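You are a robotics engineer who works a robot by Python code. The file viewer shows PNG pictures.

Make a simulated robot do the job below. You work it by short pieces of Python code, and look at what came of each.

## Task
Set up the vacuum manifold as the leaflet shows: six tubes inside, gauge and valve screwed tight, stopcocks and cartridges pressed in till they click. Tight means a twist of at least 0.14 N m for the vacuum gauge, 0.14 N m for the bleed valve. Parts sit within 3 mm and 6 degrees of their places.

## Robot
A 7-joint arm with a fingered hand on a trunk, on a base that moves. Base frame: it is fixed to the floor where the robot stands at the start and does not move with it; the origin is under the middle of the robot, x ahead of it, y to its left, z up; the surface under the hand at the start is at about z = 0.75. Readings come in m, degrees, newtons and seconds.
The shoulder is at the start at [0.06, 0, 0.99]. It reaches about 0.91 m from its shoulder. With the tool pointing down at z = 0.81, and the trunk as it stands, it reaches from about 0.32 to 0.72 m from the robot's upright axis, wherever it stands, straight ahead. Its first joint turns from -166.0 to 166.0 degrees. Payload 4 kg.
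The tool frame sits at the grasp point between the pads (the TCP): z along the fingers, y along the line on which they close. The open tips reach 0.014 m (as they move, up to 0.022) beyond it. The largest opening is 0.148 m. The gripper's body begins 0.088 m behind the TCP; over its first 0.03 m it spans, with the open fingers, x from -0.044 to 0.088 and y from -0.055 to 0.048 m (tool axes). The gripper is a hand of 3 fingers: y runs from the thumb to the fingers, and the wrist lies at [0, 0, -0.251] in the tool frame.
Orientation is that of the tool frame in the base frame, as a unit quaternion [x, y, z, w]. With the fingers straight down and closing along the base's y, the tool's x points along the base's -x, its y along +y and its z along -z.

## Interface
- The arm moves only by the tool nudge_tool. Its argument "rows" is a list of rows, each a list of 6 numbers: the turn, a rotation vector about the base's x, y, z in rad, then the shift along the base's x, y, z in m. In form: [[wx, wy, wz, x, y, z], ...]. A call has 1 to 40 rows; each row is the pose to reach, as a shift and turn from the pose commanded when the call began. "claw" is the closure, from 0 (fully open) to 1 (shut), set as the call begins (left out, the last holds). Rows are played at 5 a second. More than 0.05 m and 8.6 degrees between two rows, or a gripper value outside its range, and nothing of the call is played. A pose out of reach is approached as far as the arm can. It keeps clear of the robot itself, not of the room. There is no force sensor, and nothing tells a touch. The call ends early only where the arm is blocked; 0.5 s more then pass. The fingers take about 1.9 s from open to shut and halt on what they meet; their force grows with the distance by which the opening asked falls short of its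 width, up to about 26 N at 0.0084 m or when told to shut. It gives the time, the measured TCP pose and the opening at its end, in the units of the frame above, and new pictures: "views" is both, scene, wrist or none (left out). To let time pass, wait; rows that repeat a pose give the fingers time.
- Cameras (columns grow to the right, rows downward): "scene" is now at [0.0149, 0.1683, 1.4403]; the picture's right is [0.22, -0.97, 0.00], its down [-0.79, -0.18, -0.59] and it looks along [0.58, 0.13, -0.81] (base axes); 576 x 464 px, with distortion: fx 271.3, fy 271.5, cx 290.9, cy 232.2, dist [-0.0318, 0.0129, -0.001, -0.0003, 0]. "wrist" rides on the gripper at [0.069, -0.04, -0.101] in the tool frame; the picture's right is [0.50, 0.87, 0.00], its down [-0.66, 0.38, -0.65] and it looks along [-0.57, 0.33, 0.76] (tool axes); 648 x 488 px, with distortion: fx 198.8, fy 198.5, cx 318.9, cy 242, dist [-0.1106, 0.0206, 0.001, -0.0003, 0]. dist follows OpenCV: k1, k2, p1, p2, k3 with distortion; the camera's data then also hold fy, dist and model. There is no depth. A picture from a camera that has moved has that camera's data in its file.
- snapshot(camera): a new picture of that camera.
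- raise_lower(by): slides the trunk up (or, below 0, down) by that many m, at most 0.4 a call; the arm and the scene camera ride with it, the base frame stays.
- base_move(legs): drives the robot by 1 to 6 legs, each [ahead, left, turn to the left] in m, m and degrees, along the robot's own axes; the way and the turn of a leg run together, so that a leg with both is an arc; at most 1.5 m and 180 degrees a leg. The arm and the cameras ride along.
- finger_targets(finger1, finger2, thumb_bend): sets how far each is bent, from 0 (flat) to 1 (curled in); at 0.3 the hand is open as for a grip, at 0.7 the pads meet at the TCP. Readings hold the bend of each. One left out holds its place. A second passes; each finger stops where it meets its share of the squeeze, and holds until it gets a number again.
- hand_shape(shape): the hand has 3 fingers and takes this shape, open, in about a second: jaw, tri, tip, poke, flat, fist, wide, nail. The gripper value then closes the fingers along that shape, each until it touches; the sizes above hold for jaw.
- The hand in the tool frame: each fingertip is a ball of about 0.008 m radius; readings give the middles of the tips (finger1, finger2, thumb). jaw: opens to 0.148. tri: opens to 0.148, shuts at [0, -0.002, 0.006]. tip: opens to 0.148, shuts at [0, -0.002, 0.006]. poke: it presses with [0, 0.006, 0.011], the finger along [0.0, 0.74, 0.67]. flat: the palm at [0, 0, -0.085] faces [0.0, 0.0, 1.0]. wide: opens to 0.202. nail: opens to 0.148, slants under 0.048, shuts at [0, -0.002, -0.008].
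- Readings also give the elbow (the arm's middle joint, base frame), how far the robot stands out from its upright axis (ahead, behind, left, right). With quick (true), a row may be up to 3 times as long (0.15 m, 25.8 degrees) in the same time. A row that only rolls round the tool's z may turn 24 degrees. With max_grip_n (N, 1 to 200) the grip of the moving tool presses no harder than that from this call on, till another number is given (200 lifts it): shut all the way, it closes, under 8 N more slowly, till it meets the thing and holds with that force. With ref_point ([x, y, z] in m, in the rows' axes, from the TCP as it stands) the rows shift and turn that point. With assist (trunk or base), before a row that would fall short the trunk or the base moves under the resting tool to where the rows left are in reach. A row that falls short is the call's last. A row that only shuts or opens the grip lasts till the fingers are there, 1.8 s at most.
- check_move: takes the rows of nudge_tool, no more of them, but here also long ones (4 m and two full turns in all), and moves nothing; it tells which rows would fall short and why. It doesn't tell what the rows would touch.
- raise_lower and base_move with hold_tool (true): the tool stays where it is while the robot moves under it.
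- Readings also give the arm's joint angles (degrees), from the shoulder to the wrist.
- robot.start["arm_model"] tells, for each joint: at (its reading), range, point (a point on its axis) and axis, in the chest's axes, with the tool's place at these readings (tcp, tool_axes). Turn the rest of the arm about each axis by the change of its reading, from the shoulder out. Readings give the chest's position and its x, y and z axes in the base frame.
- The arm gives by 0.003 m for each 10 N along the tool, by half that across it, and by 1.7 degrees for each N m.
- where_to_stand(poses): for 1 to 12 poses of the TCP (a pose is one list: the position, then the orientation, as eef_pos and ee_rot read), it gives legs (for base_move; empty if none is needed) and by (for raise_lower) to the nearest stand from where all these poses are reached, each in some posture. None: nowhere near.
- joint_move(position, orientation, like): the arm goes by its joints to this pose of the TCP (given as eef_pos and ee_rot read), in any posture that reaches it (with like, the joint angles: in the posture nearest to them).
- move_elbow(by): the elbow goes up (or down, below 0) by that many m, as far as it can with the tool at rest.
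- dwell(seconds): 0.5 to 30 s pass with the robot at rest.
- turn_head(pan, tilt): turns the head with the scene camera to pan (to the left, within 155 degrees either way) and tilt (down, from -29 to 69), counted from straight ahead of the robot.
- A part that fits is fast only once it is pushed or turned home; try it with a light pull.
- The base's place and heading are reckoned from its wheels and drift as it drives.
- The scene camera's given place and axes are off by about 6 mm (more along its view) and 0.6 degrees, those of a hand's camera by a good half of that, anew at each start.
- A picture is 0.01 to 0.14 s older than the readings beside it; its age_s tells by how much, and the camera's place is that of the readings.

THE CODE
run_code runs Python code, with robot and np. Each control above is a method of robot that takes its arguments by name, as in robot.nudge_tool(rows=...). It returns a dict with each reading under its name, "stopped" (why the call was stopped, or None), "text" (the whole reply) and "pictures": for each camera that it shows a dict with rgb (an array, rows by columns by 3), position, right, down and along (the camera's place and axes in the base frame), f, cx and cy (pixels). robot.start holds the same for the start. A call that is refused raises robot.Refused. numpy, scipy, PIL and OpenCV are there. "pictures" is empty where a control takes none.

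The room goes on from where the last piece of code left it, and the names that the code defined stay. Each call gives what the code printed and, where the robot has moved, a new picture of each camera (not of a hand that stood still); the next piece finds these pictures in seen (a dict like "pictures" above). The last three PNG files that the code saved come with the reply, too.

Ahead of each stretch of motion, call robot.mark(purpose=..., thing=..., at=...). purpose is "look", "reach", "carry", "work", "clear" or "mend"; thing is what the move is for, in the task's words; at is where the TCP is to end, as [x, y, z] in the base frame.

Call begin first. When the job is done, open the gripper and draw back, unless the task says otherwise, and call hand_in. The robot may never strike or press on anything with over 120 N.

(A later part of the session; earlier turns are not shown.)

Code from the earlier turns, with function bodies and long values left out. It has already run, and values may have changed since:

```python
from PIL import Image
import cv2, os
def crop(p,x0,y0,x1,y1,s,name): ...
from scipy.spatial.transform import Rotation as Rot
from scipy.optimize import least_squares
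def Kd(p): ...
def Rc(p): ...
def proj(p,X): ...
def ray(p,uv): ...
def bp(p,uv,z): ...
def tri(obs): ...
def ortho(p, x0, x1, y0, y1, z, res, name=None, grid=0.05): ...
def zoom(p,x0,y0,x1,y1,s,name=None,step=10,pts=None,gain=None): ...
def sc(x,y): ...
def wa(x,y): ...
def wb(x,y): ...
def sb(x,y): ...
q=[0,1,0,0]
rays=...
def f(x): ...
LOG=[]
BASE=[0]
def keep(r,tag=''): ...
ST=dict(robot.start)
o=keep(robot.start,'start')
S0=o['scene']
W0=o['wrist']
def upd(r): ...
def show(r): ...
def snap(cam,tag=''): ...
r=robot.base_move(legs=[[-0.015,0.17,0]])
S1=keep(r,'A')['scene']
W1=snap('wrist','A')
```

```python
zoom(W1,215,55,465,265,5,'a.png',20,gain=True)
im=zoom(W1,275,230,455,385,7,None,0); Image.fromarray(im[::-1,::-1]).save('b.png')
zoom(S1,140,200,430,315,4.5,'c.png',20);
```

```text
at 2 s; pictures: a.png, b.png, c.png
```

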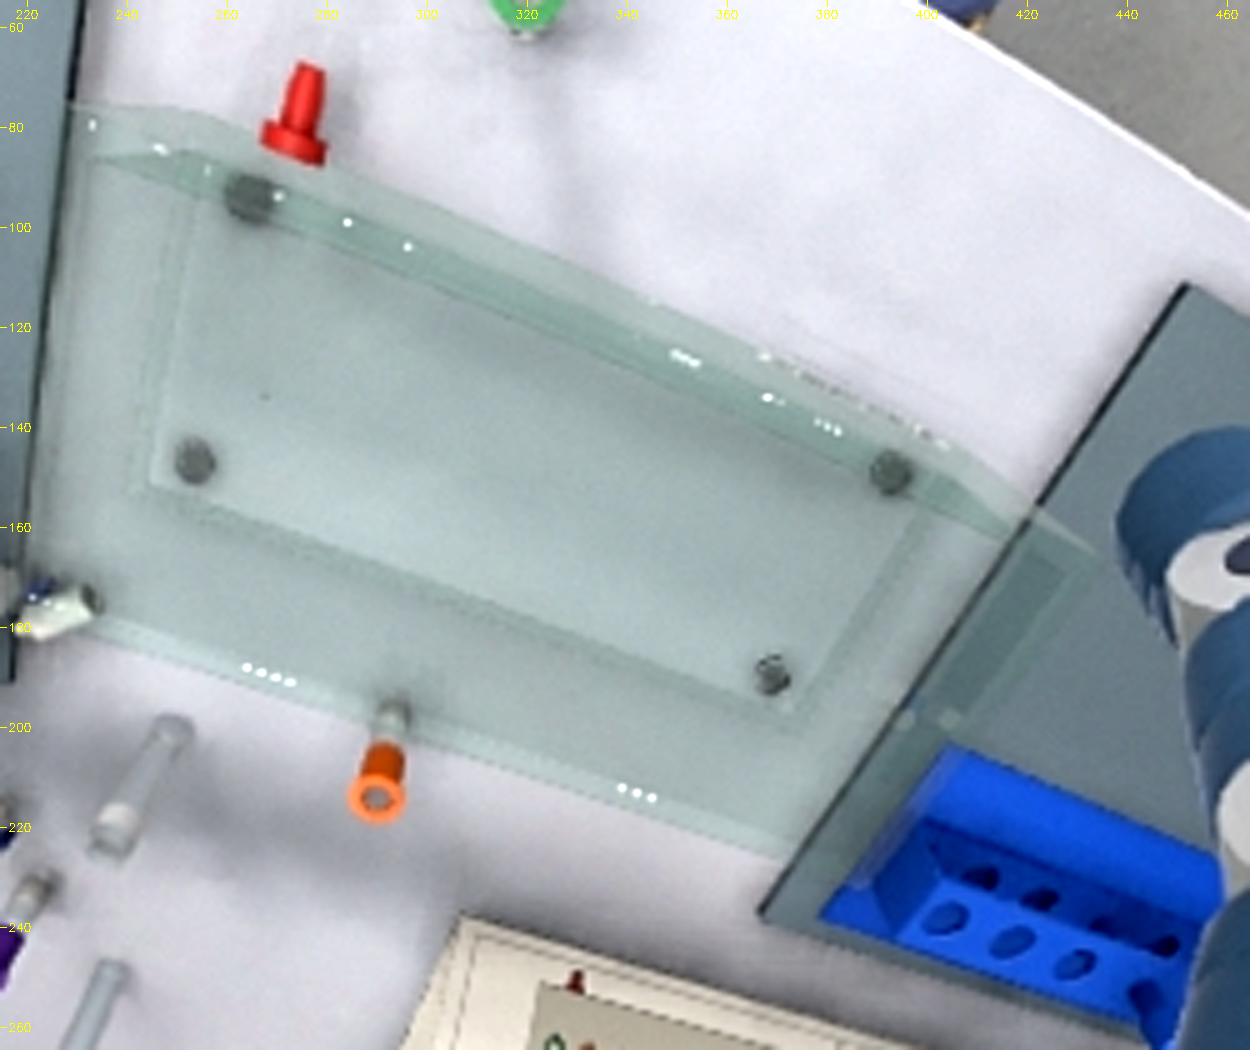

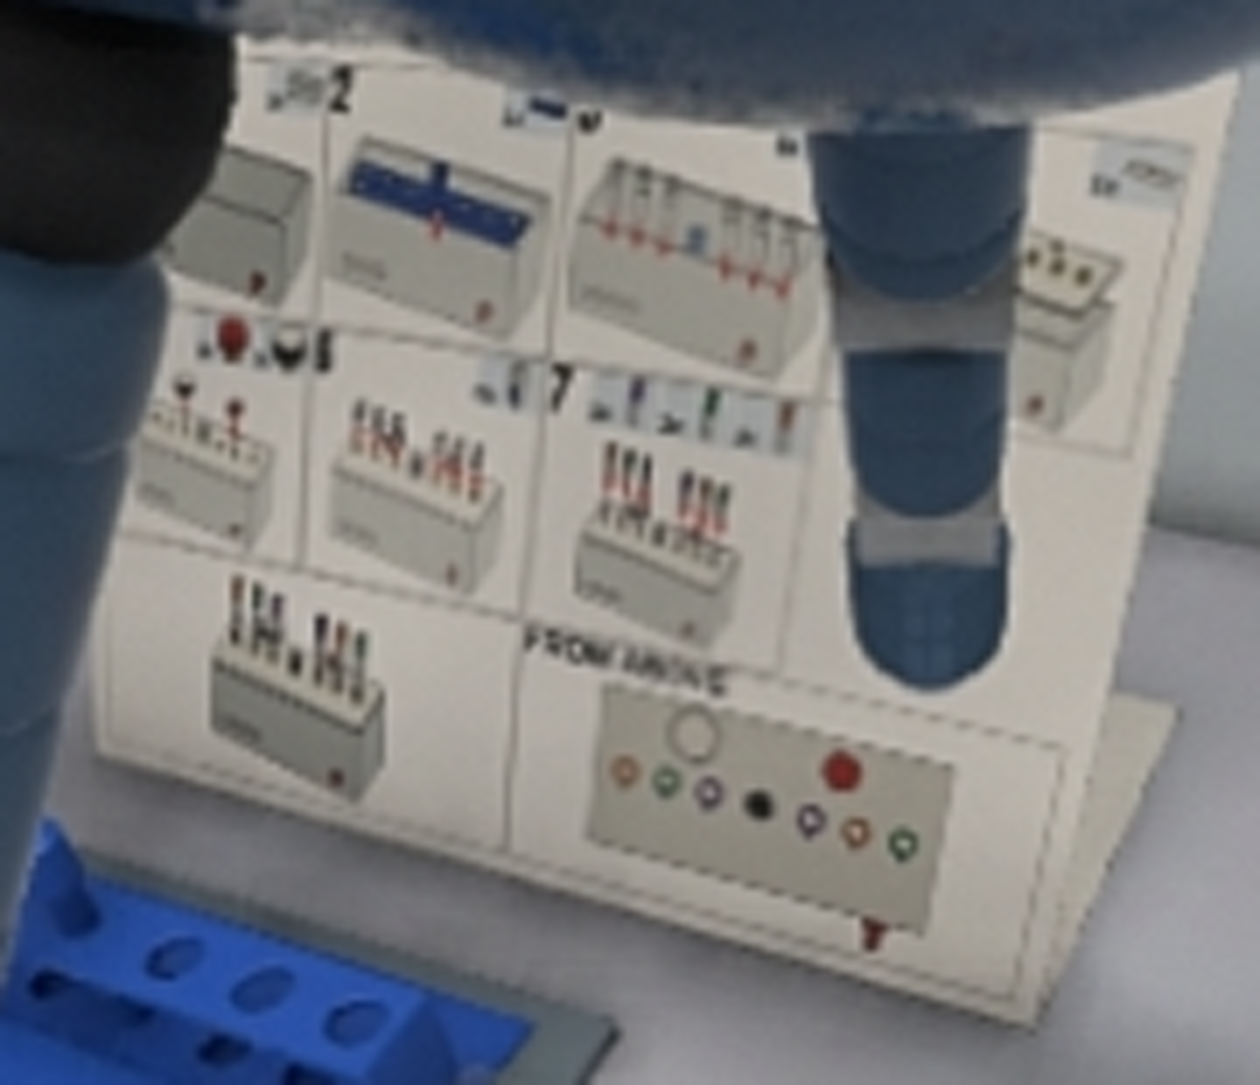

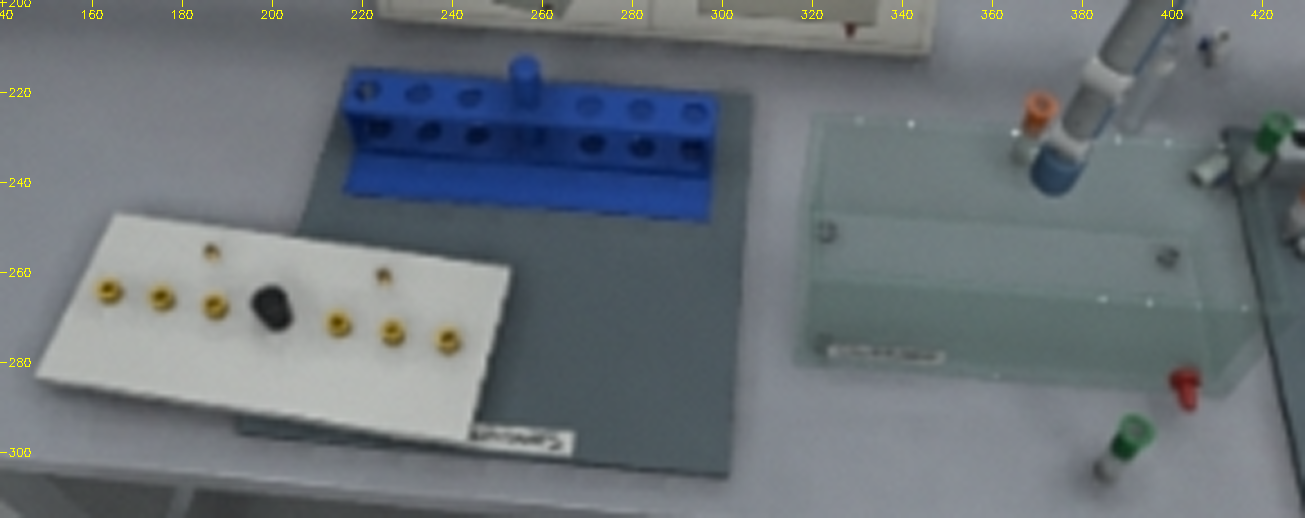

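```python
R0=Rot.from_quat([0,1,0,0])
def RY(yaw,tilt=0,tdir=0):
    # yaw about z; tilt: fingers lean (deg) toward azimuth tdir
    R=Rot.from_euler('z',yaw,degrees=True)*R0
    if tilt:
        ax=np.array([np.sin(np.radians(tdir)),-np.cos(np.radians(tdir)),0])
        R=Rot.from_rotvec(ax*np.radians(tilt))*R
    return R
def yaw_of(R):
    v=R.apply([0,1,0]); return np.degrees(np.arctan2(-v[0],v[1]))
for p in LOG:
    if p['cam']=='wrist':
        R=Rot.from_quat(p['q']); print(p['id'],p['position'],R.inv().apply(p['position']-p['eef']).round(4),R.inv().apply(Rc(p)).round(4).tolist())
r=robot.snapshot(camera='wrist'); print({k:v for k,v in r.items() if k!='pictures'}); print({k:v for k,v in r['pictures']['wrist'].items() if k!='rgb'})
print(np.abs(r['pictures']['wrist']['rgb'].astype(float)-W1['rgb']).mean())
print(S0['position'],S1['position'])
def wc(x,y): return (40+(x+.5)/3.5-.5,(y+.5)/3.5-.5)
def s1c(x,y): return (140+(x+.5)/4.5-.5,200+(y+.5)/4.5-.5)
def w1a(x,y): return (215+(x+.5)/5-.5,55+(y+.5)/5-.5)
print('post top',tri([(S0,sb(484,74)),(S1,s1c(525,66))]))
print('hole6',tri([(S0,sb(640,114)),(S1,s1c(695,112)),(W1,w1a(945,918))]))
print('hole4',tri([(S0,sb(545,106)),(S1,s1c(590,105)),(W1,w1a(1075,965))]))
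print('hole1',tri([(S0,sb(353,94)),(S1,s1c(368,90))]))
print('baseFR',tri([(S0,sb(654,206)),(S1,s1c(711,221)),(W1,w1a(950,743))]))
print('footBR',tri([(W0,wb(141,364)),(W1,w1a(195,461))]),'footBL',tri([(W0,wb(457,490)),(W1,w1a(772,675))]),'footFR',tri([(W0,wb(215,215)),(W1,w1a(250,198))]))
print('purple2',tri([(S1,(471.3,176)),(W1,wc(247,876))]))
print('purple1',tri([(W0,wa(866,952)),(W1,wc(602,874))]))
print('tube far-left top',tri([(W0,wa(900,1031)),(W1,wc(652,960))]))
print('tube far-right top',tri([(W0,wa(225,853)),(S0,sc(768,212))]))
```

```text
1 [ 0.355  -0.0093  1.1161] [ 0.0681 -0.0397 -0.1023] [[0.4999, 0.8661, -0.0007], [-0.6555, 0.3779, -0.6538], [-0.566, 0.3273, 0.7567]]
3 [0.3383 0.1588 1.1155] [ 0.0695 -0.0393 -0.1015] [[0.5015, 0.8651, 0.0007], [-0.6557, 0.3807, -0.652], [-0.5644, 0.3265, 0.7582]]
{'stopped': None, 'text': 'taken', 'taken': ''}
{'position': array([0.3383, 0.1588, 1.1155]), 'right': array([-0.4981,  0.8672, -0.0018]), 'down': array([0.6559, 0.378 , 0.6533]), 'along': array([ 0.5672,  0.3243, -0.7571]), 'f': 198.8, 'cx': 318.9, 'cy': 242.0, 'fy': 198.5, 'dist': array([-0.1106,  0.0206,  0.001 , -0.0003,  0.    ]), 'model': 'radial', 'age_s': 0.055}
3.8619596657221886
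[0.0149 0.1683 1.4403] [-0.      0.3381  1.4403]
post top (array([0.47231257, 0.54859661, 0.8349021 ]), [array([-0.,  0.]), array([ 0., -0.])])
hole6 (array([0.47524893, 0.43396894, 0.81266313]), [array([-1. ,  0.8]), array([0.9, 0.6]), array([-0.7,  1.9])])
hole4 (array([0.46421515, 0.50267209, 0.81496585]), [array([-0.4,  1. ]), array([0.5, 0.5]), array([-0.4,  2. ])])
hole1 (array([0.4474472 , 0.65165045, 0.81267381]), [array([-0. ,  0.2]), array([ 0. , -0.2])])
baseFR (array([0.42743348, 0.41233545, 0.7639824 ]), [array([-0.4,  1.3]), array([0.8, 0.2]), array([-0.2,  2.3])])
footBR (array([0.47361037, 0.10598236, 0.75933826]), [array([ 0.1, -0.2]), array([-0.1,  0.3])]) footBL (array([0.44020435, 0.33007779, 0.7565511 ]), [array([ 0.1, -0.2]), array([-0.1,  0.2])]) footFR (array([0.39053131, 0.09380437, 0.75954141]), [array([ 0.1, -0.1]), array([-0. ,  0.1])])
purple2 (array([ 0.73845867, -0.0701109 ,  0.87142936]), [array([0.7, 0.5]), array([1. , 0.9])])
purple1 (array([0.68909573, 0.10045432, 0.82057137]), [array([ 0., -0.]), array([-0.,  0.])])
tube far-left top (array([0.72877495, 0.1461257 , 0.84039653]), [array([ 0.2, -0.6]), array([-0.2,  0.6])])
tube far-right top (array([ 0.68438794, -0.21248745,  0.90684238]), [array([0.3, 0.4]), array([0.2, 0.2])])
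at 2 s; pictures: none, as the robot has not moved
```

```python
CMD={'p':np.array([0.4085,0.1985,1.0143]),'R':Rot.from_euler('z',0.1,degrees=True)*R0}
def plan(wps,v=0.04,w=7.5,blend=0.03,start=None,ease=True):
    # wps: list of (pos,Rot[,vmax]); returns list of (pos,Rot) rows
    p0,Ra=start if start else (CMD['p'],CMD['R'])
    pts=[(np.array(p0,float),Ra,v)]+[(np.array(x[0],float),x[1],x[2] if len(x)>2 else v) for x in wps]
    # dense polyline
    D=[];Rv=[];V=[]
    for (a,Ra_,_),(b,Rb_,vv) in zip(pts[:-1],pts[1:]):
        rv=(Rb_*Ra_.inv()).as_rotvec(); L=max(np.linalg.norm(b-a),np.degrees(np.linalg.norm(rv))/w*v*0.5)
        n=max(2,int(L/0.001))
        for t in np.arange(n)/n:
            D.append(a+(b-a)*t);Rv.append((Rot.from_rotvec(rv*t)*Ra_).as_quat());V.append(vv)
    D.append(pts[-1][0]);Rv.append(pts[-1][1].as_quat());V.append(pts[-1][2])
    D=np.array(D);Q=np.array(Rv);V=np.array(V)
    for i in range(1,len(Q)):
        if Q[i]@Q[i-1]<0: Q[i]=-Q[i]
    if blend and len(pts)>2:
        k=int(blend/0.001); D2=D.copy();Q2=Q.copy()
        for i in range(len(D)):
            h=min(k,i,len(D)-1-i); D2[i]=D[i-h:i+h+1].mean(0);Q2[i]=Q[i-h:i+h+1].mean(0)
        D,Q=D2,Q2
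    RR=Rot.from_quat(Q)
    dl=np.linalg.norm(np.diff(D,axis=0),axis=1); da=np.degrees((RR[1:]*RR[:-1].inv()).magnitude())
    dt=np.maximum(dl/V[1:],da/w)+1e-9
    if ease:
        # limit acceleration: speed (m per row) changes by at most ~0.018 per row
        ds=np.maximum(dl,da/w*v)+1e-9; sp=ds/dt; acc=0.018
        u=np.r_[0,np.minimum(sp[1:],sp[:-1]),0]
        for i in range(1,len(u)): u[i]=min(u[i],np.sqrt(u[i-1]**2+2*acc*ds[i-1]))
        for i in range(len(u)-2,-1,-1): u[i]=min(u[i],np.sqrt(u[i+1]**2+2*acc*ds[i]))
        dt=np.maximum(dt,ds/np.maximum((u[1:]+u[:-1])/2,1e-6))
    T=np.r_[0,np.cumsum(dt)]; n=max(1,int(np.ceil(T[-1]-0.15)))
    out=[]
    for t in np.arange(1,n+1)/n*T[-1]:
        out.append((np.array([np.interp(t,T,D[:,j]) for j in range(3)]),Rot.from_quat([np.interp(t,T,Q[:,j]) for j in range(4)])))
    return out
def torows(poses):
    return [list(map(float,np.r_[(R*CMD['R'].inv()).as_rotvec(),p-CMD['p']])) for p,R in poses]
def play(poses,claw=None,views=None,tag='',quiet=False,**kw):
    r=None
    while poses:
        ch,poses=poses[:40],poses[40:]
        a=dict(rows=torows(ch),**kw)
        if claw is not None: a['claw']=float(claw); claw=None
        r=robot.nudge_tool(**a); upd(r)
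        CMD['p'],CMD['R']=ch[-1][0].copy(),ch[-1][1]
        if r['stopped']:
            print('STOPPED',r['text']); break
    e=np.array(r['eef_pos'])-CMD['p']; er=np.degrees((Rot.from_quat(r['ee_rot'])*CMD['R'].inv()).as_rotvec())
    if not quiet: print('t',r['t'],'cmd',CMD['p'].round(4),'err mm',(e*1000).round(1),'deg',er.round(2),'w',r['width'],'J',r['joint angles'],'chest z',r['chest position'][2])
    return r
def go(wps,claw=None,v=0.04,w=7.5,blend=0.03,**kw):
    return play(plan(wps,v,w,blend),claw,**kw)
def chk(wps,**kw):
    ps=plan(wps,**kw)
    if len(ps)>40: ps=[ps[int(i)] for i in np.linspace(0,len(ps)-1,40)]
    return robot.check_move(rows=torows(ps))['text']
def look(cam='wrist',n=6,tag=''):
    acc=None
    for i in range(n):
        r=robot.snapshot(camera=cam); im=r['pictures'][cam]['rgb'].astype(np.float32)
        acc=im if acc is None else acc+im
    p=keep(r,tag)[cam]; p['rgb']=np.clip(acc/n+.5,0,255).astype(np.uint8); p['cmd']=(CMD['p'].copy(),CMD['R']); return p
W1=look('wrist',8,'A avg'); S1=look('scene',8,'A avg')
wp=[([0.46,0.41,0.975],RY(0))]
print(chk(wp+[([0.47,0.549,0.82],RY(0)),([0.47,0.549,0.95],RY(0))]))
robot.mark(purpose='reach',thing='tube rack',at=[0.47,0.549,0.88])
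r=go(wp); print(r['text'])
W2=look('wrist',8,'to rack'); S2=look('scene',8,'to rack')
im=zoom(W2,150,200,450,400,4.5,None,0); Image.fromarray(im[::-1,::-1]).save('a.png')
```

```text
every row is in reach
fingertips at the last pose, as now bent (base frame): [[0.399, 0.59, 0.944], [0.541, 0.589, 0.944], [0.469, 0.467, 0.944]]
t 3.9 cmd [0.46  0.41  0.975] err mm [-1.4 -0.2 -1.3] deg [-0.11  0.   -0.23] w 0.1481 J [-31.9, 22.0, -2.2, 85.6, 0.8, 72.5, -60.3] chest z 0.9901
t: 3.9
eef_pos: [0.4586, 0.4098, 0.9737]
ee_rot: [0.002, 1.0, -0.001, 0.0]
width: 0.1481
shape: jaw
bend: [0.3, 0.3, 0.3]
fingertips: [[0.0706, 0.0404, 0.006], [-0.0708, 0.0411, 0.006], [0.0003, -0.0828, 0.0059]]
joint angles: [-31.9, 22.0, -2.2, 85.6, 0.8, 72.5, -60.3]
elbow: [0.1819, 0.2521, 1.2871]
joints allow a turn about the tool's z of: [280.0, -120.0]
trunk travel left (down, up): [-0.425, 0.165]
robot x, y, heading: [-0.0144, 0.1702, -0.2]
stands out: [0.556, 0.302, 0.34, 0.289]
chest position: [-0.0148, 0.1694, 0.9901]
chest axes: [[1.0, -0.0031, -0.0001], [0.0031, 1.0, -0.0002], [0.0001, 0.0002, 1.0]]
head pan, tilt: [13.0, 53.8]
at 4 s; pictures: scene, wrist, a.png
```

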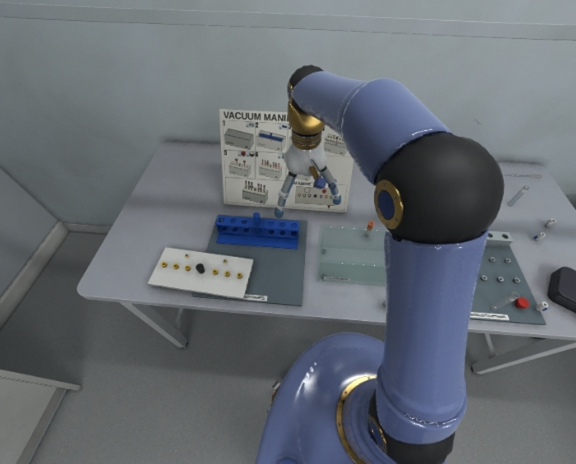

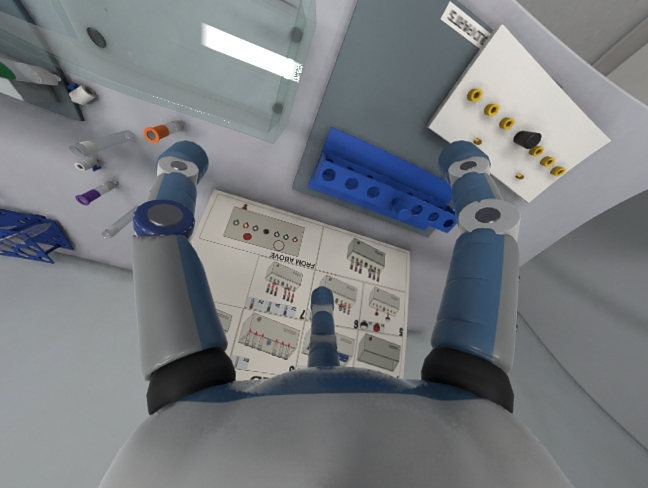

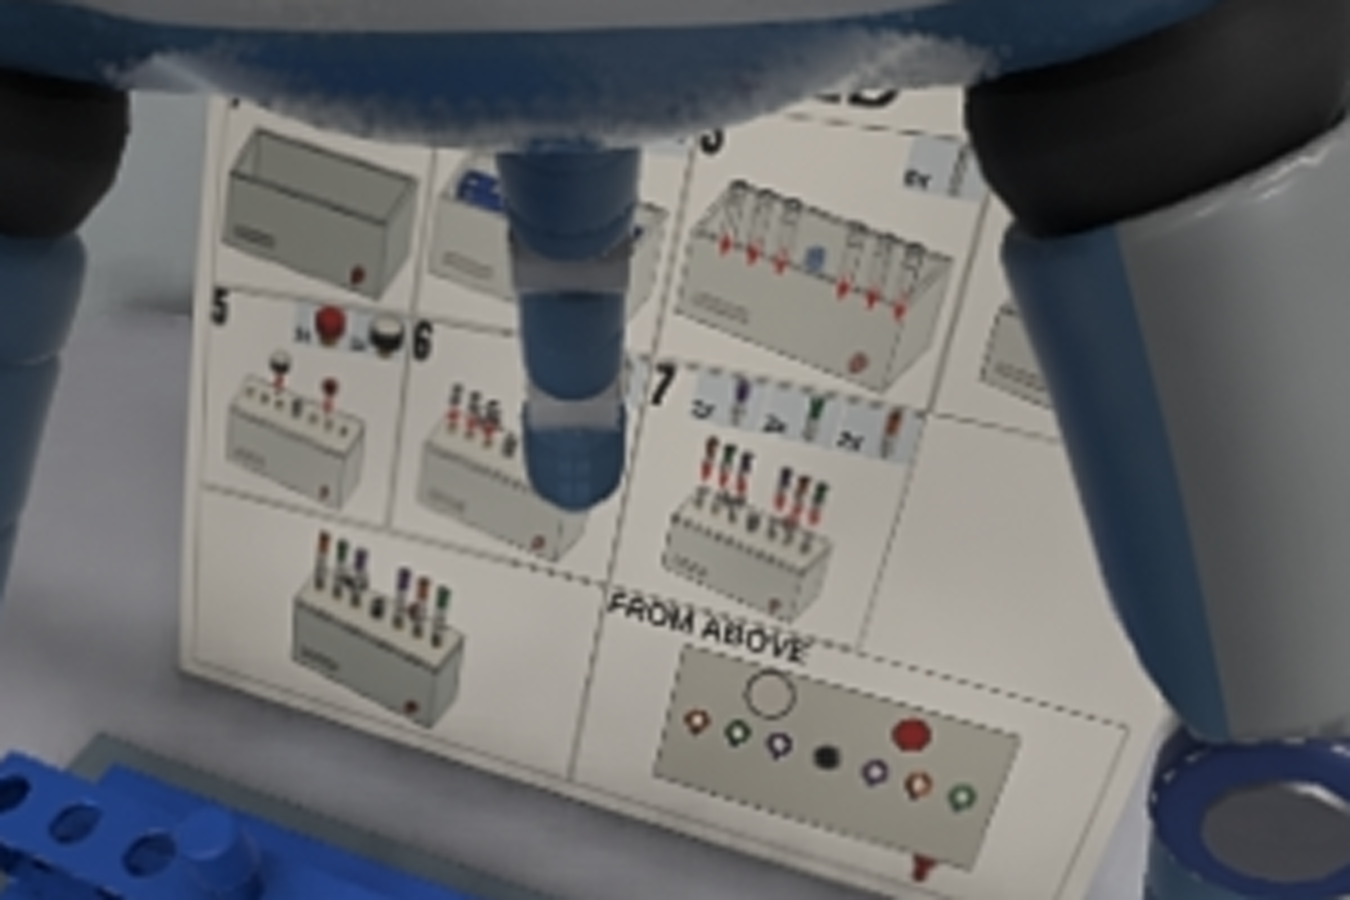

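```python
def enh(p,x0,y0,x1,y1,s,name=None,sig=6,g=6,pts=None,step=20):
    im=p['rgb'].astype(np.float32); b=cv2.GaussianBlur(im,(0,0),sig)
    e=np.clip(128+(im-b)*g+(b-128)*0.5,0,255).astype(np.uint8)
    return zoom(e,x0,y0,x1,y1,s,name,step,pts)
enh(W1,215,55,465,265,5,'a.png')
enh(W2,40,0,360,170,4,'b.png')
enh(S1,305,210,440,300,9,'c.png',sig=4,g=5);
```

```text
at 4 s; pictures: a.png, b.png, c.png
```

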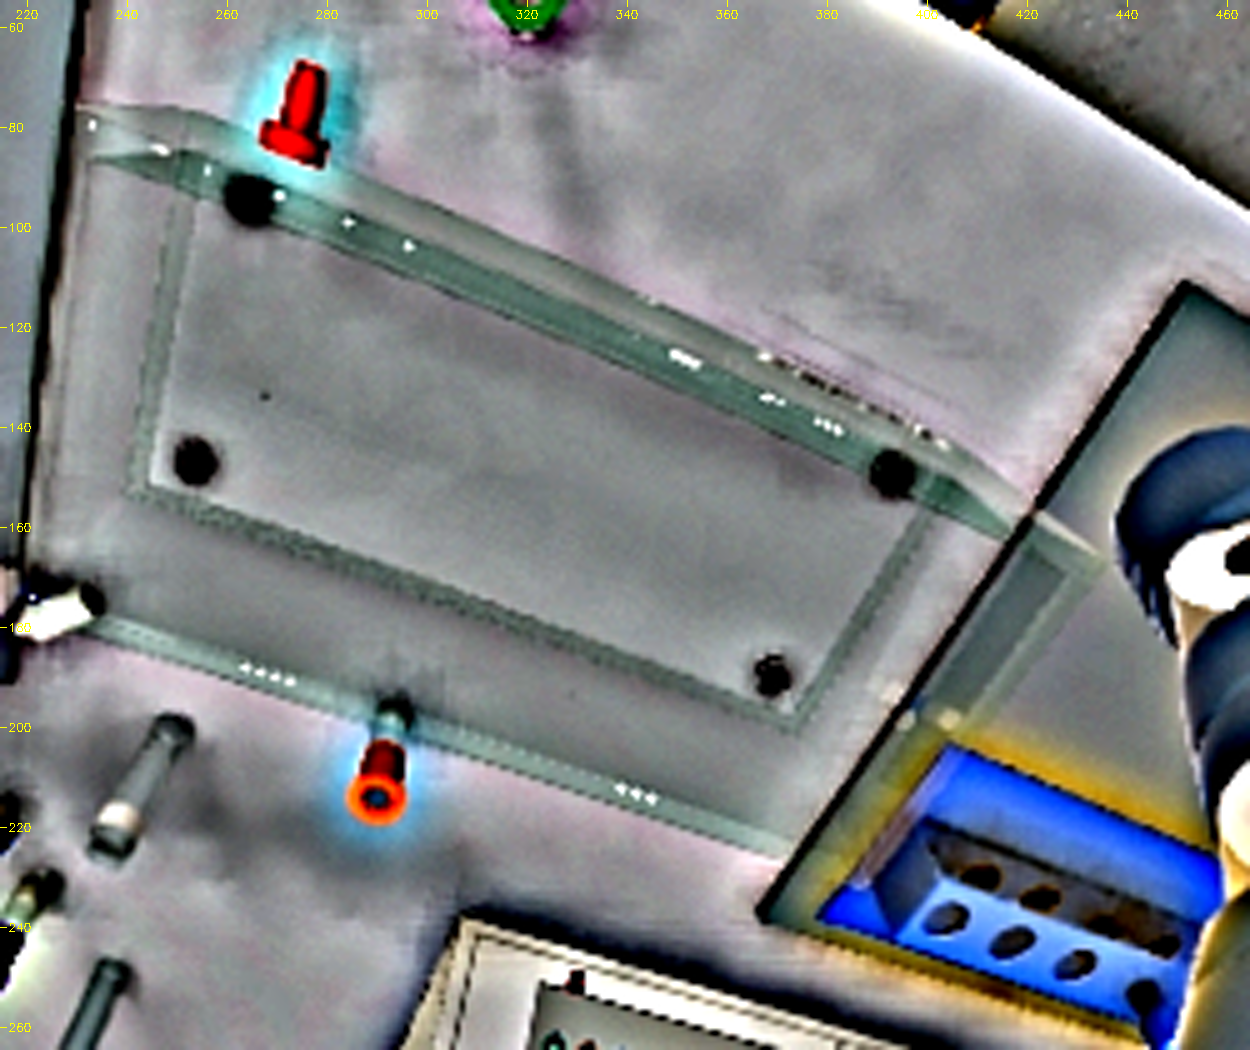

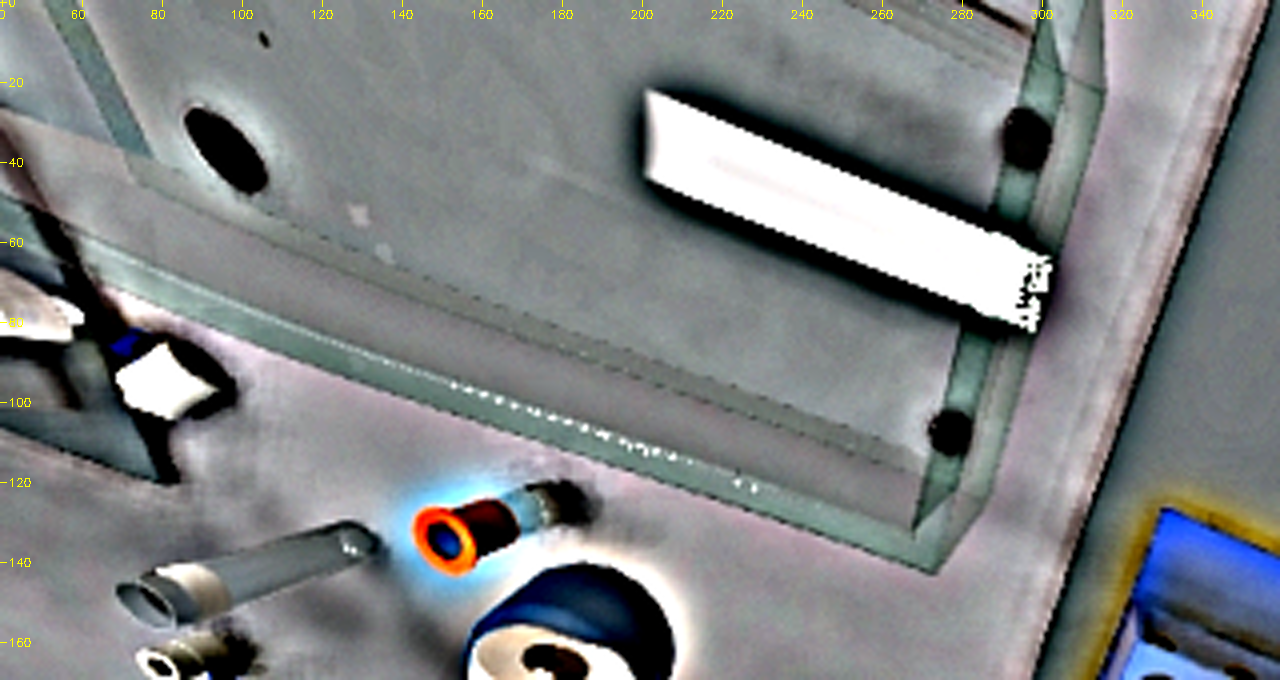

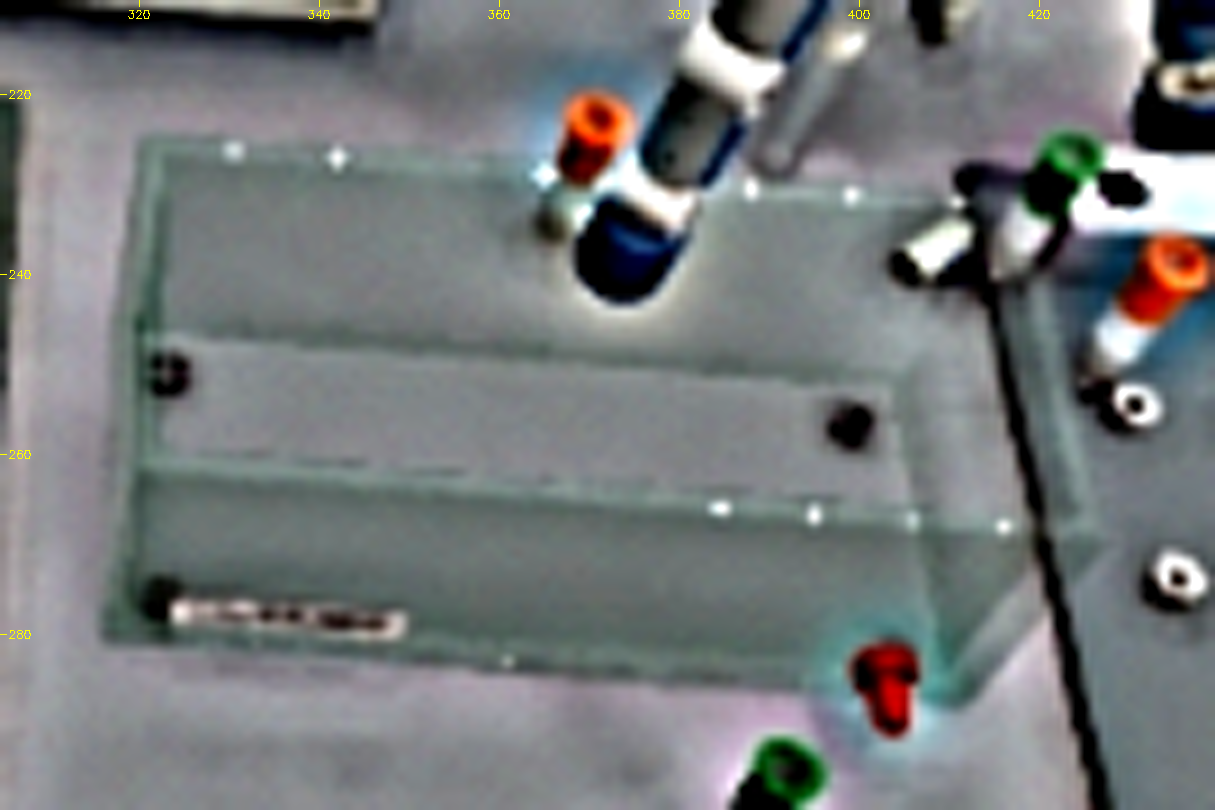

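```python
r=go([([0.47,0.549,0.93],RY(-22)),([0.47,0.549,0.875],RY(-22))],claw=0.62)
print(r['fingertips'],r['bend'])
W3=look('wrist',8,'over rack'); S3=look('scene',8,'over rack')
def tipsW(p): return p['eef']+Rot.from_quat(p['q']).apply(np.array(p['tips']))
zoom(W3,120,40,530,330,3,'a.png',20,pts=proj(W3,np.r_[tipsW(W3),[[0.47,0.549,0.835]]]))
zoom(W2,120,100,530,330,3,'b.png',20,pts=proj(W2,tipsW(W2)))
zoom(S3,200,130,330,260,8,'c.png',20,pts=proj(S3,tipsW(S3)));
```

```text
t 5.8 cmd [0.47  0.549 0.875] err mm [ 1.1  0.2 -0.7] deg [-0.13 -0.09 -0.37] w 0.0568 J [-45.1, 43.2, -5.5, 68.7, 3.9, 68.3, -28.2] chest z 0.9905
[[0.0281, 0.0161, 0.0047], [-0.0278, 0.016, 0.0051], [-0.0004, -0.0378, 0.0058]] [0.57, 0.57, 0.53]
at 6 s; pictures: scene, wrist, a.png, b.png, c.png
```

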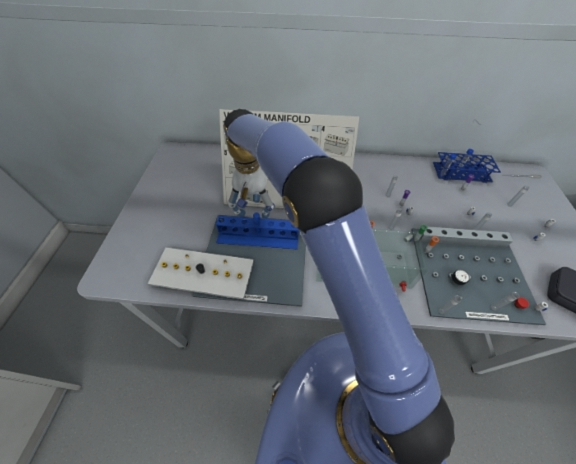

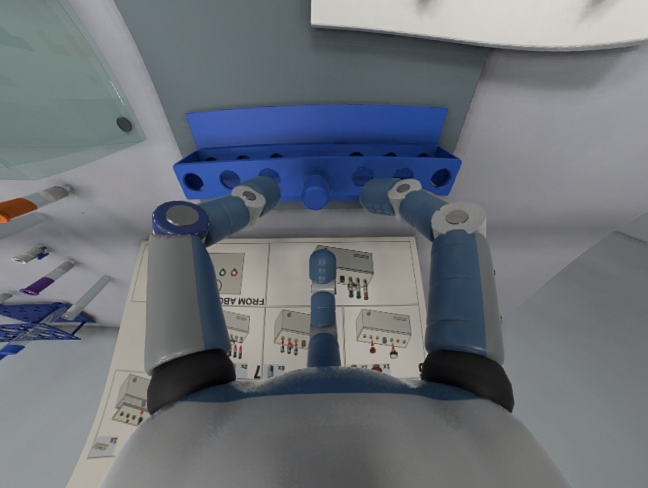

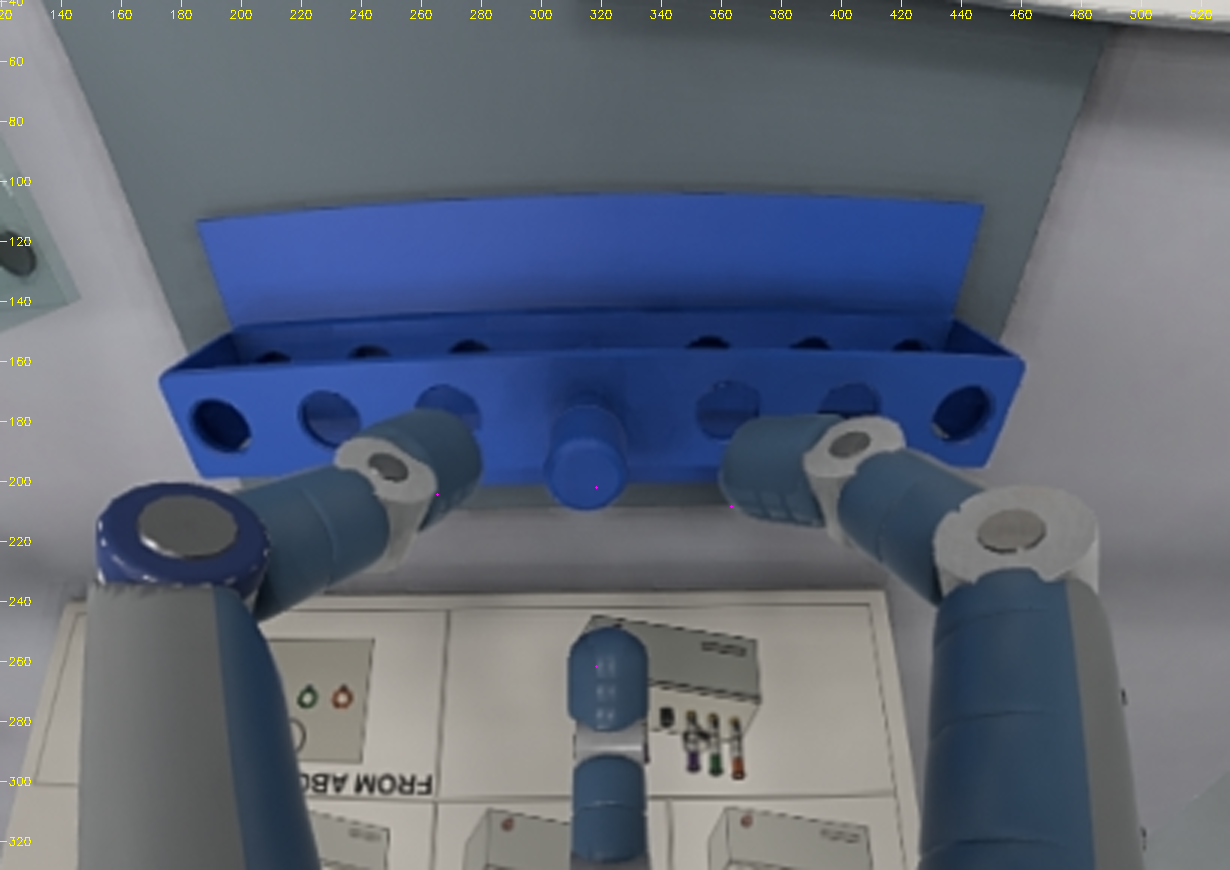

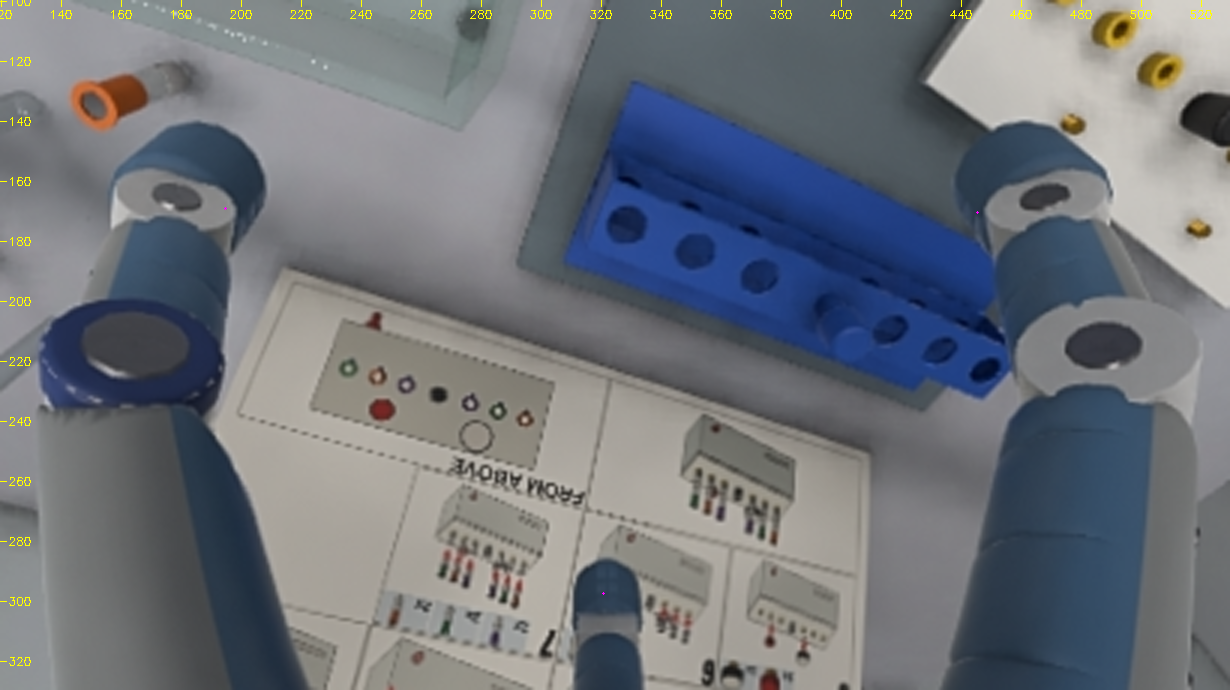

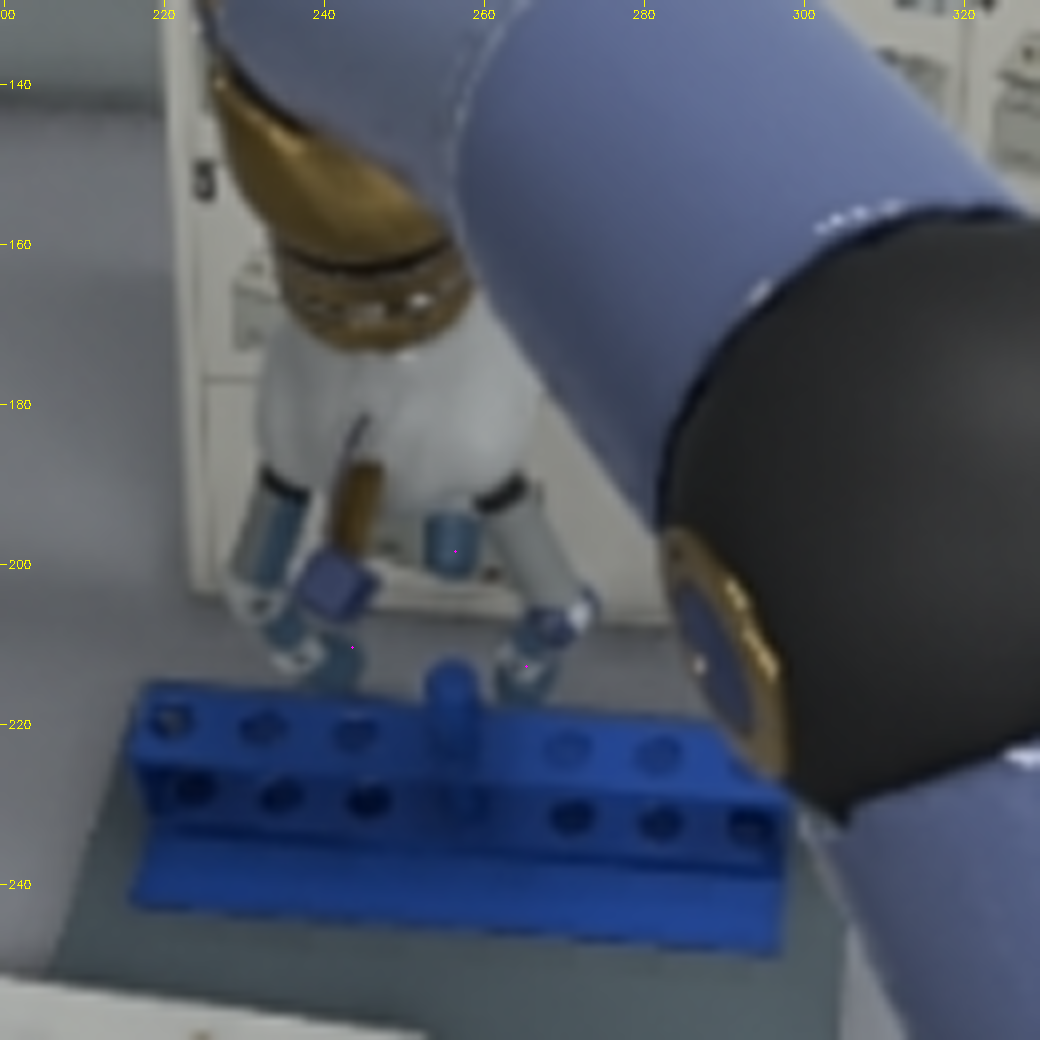

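```python
for p in [W0,W1,W2,W3]:
    R=Rot.from_quat(p['q']); Rr=Rot.from_matrix(R.inv().as_matrix()@Rc(p).T)
    if p is W0: Rn=Rr
    s=''
    if 'cmd' in p:
        Rm=p['cmd'][1]; s=(Rm.inv().apply(p['position']-p['cmd'][0]).round(4),np.degrees((Rot.from_matrix(Rm.inv().as_matrix()@Rc(p).T)*Rn.inv()).as_rotvec()).round(2))
    print(p['id'],R.inv().apply(p['position']-p['eef']).round(4),np.degrees((Rr*Rn.inv()).as_rotvec()).round(2),s)
for p in [S0,S1,S2,S3]: print(p['position'],p['along'],p['right'])
zoom(W2,300,0,630,250,4,'a.png',20)
zoom(W1,360,100,600,270,5,'b.png',20)
zoom(W3,0,80,260,350,4.5,'c.png',20);
```

```text
1 [ 0.0681 -0.0397 -0.1023] [0. 0. 0.] 
4 [ 0.0695 -0.0393 -0.1015] [ 0.14  0.08 -0.11] (array([ 0.0703, -0.0396, -0.1012]), array([ 0.14, -0.04,  0.22]))
6 [ 0.0678 -0.041  -0.101 ] [ 0.04  0.06 -0.02] (array([ 0.0694, -0.0407, -0.0998]), array([0.16, 0.06, 0.21]))
8 [ 0.0697 -0.0403 -0.1015] [-0.11  0.   -0.08] (array([ 0.0693, -0.0391, -0.1007]), array([-0.02, -0.13,  0.3 ]))
[0.0149 0.1683 1.4403] [ 0.5754  0.1327 -0.807 ] [ 2.248e-01 -9.744e-01  1.000e-04]
[-0.      0.3381  1.4403] [ 0.5756  0.1308 -0.8072] [ 2.218e-01 -9.751e-01  2.000e-04]
[-2.0000e-04  3.3760e-01  1.4403e+00] [ 0.5758  0.1308 -0.8071] [ 2.218e-01 -9.751e-01  1.000e-04]
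[-3.000e-04  3.376e-01  1.441e+00] [ 0.5759  0.1308 -0.807 ] [ 2.218e-01 -9.751e-01  2.000e-04]
at 6 s; pictures: a.png, b.png, c.png
```

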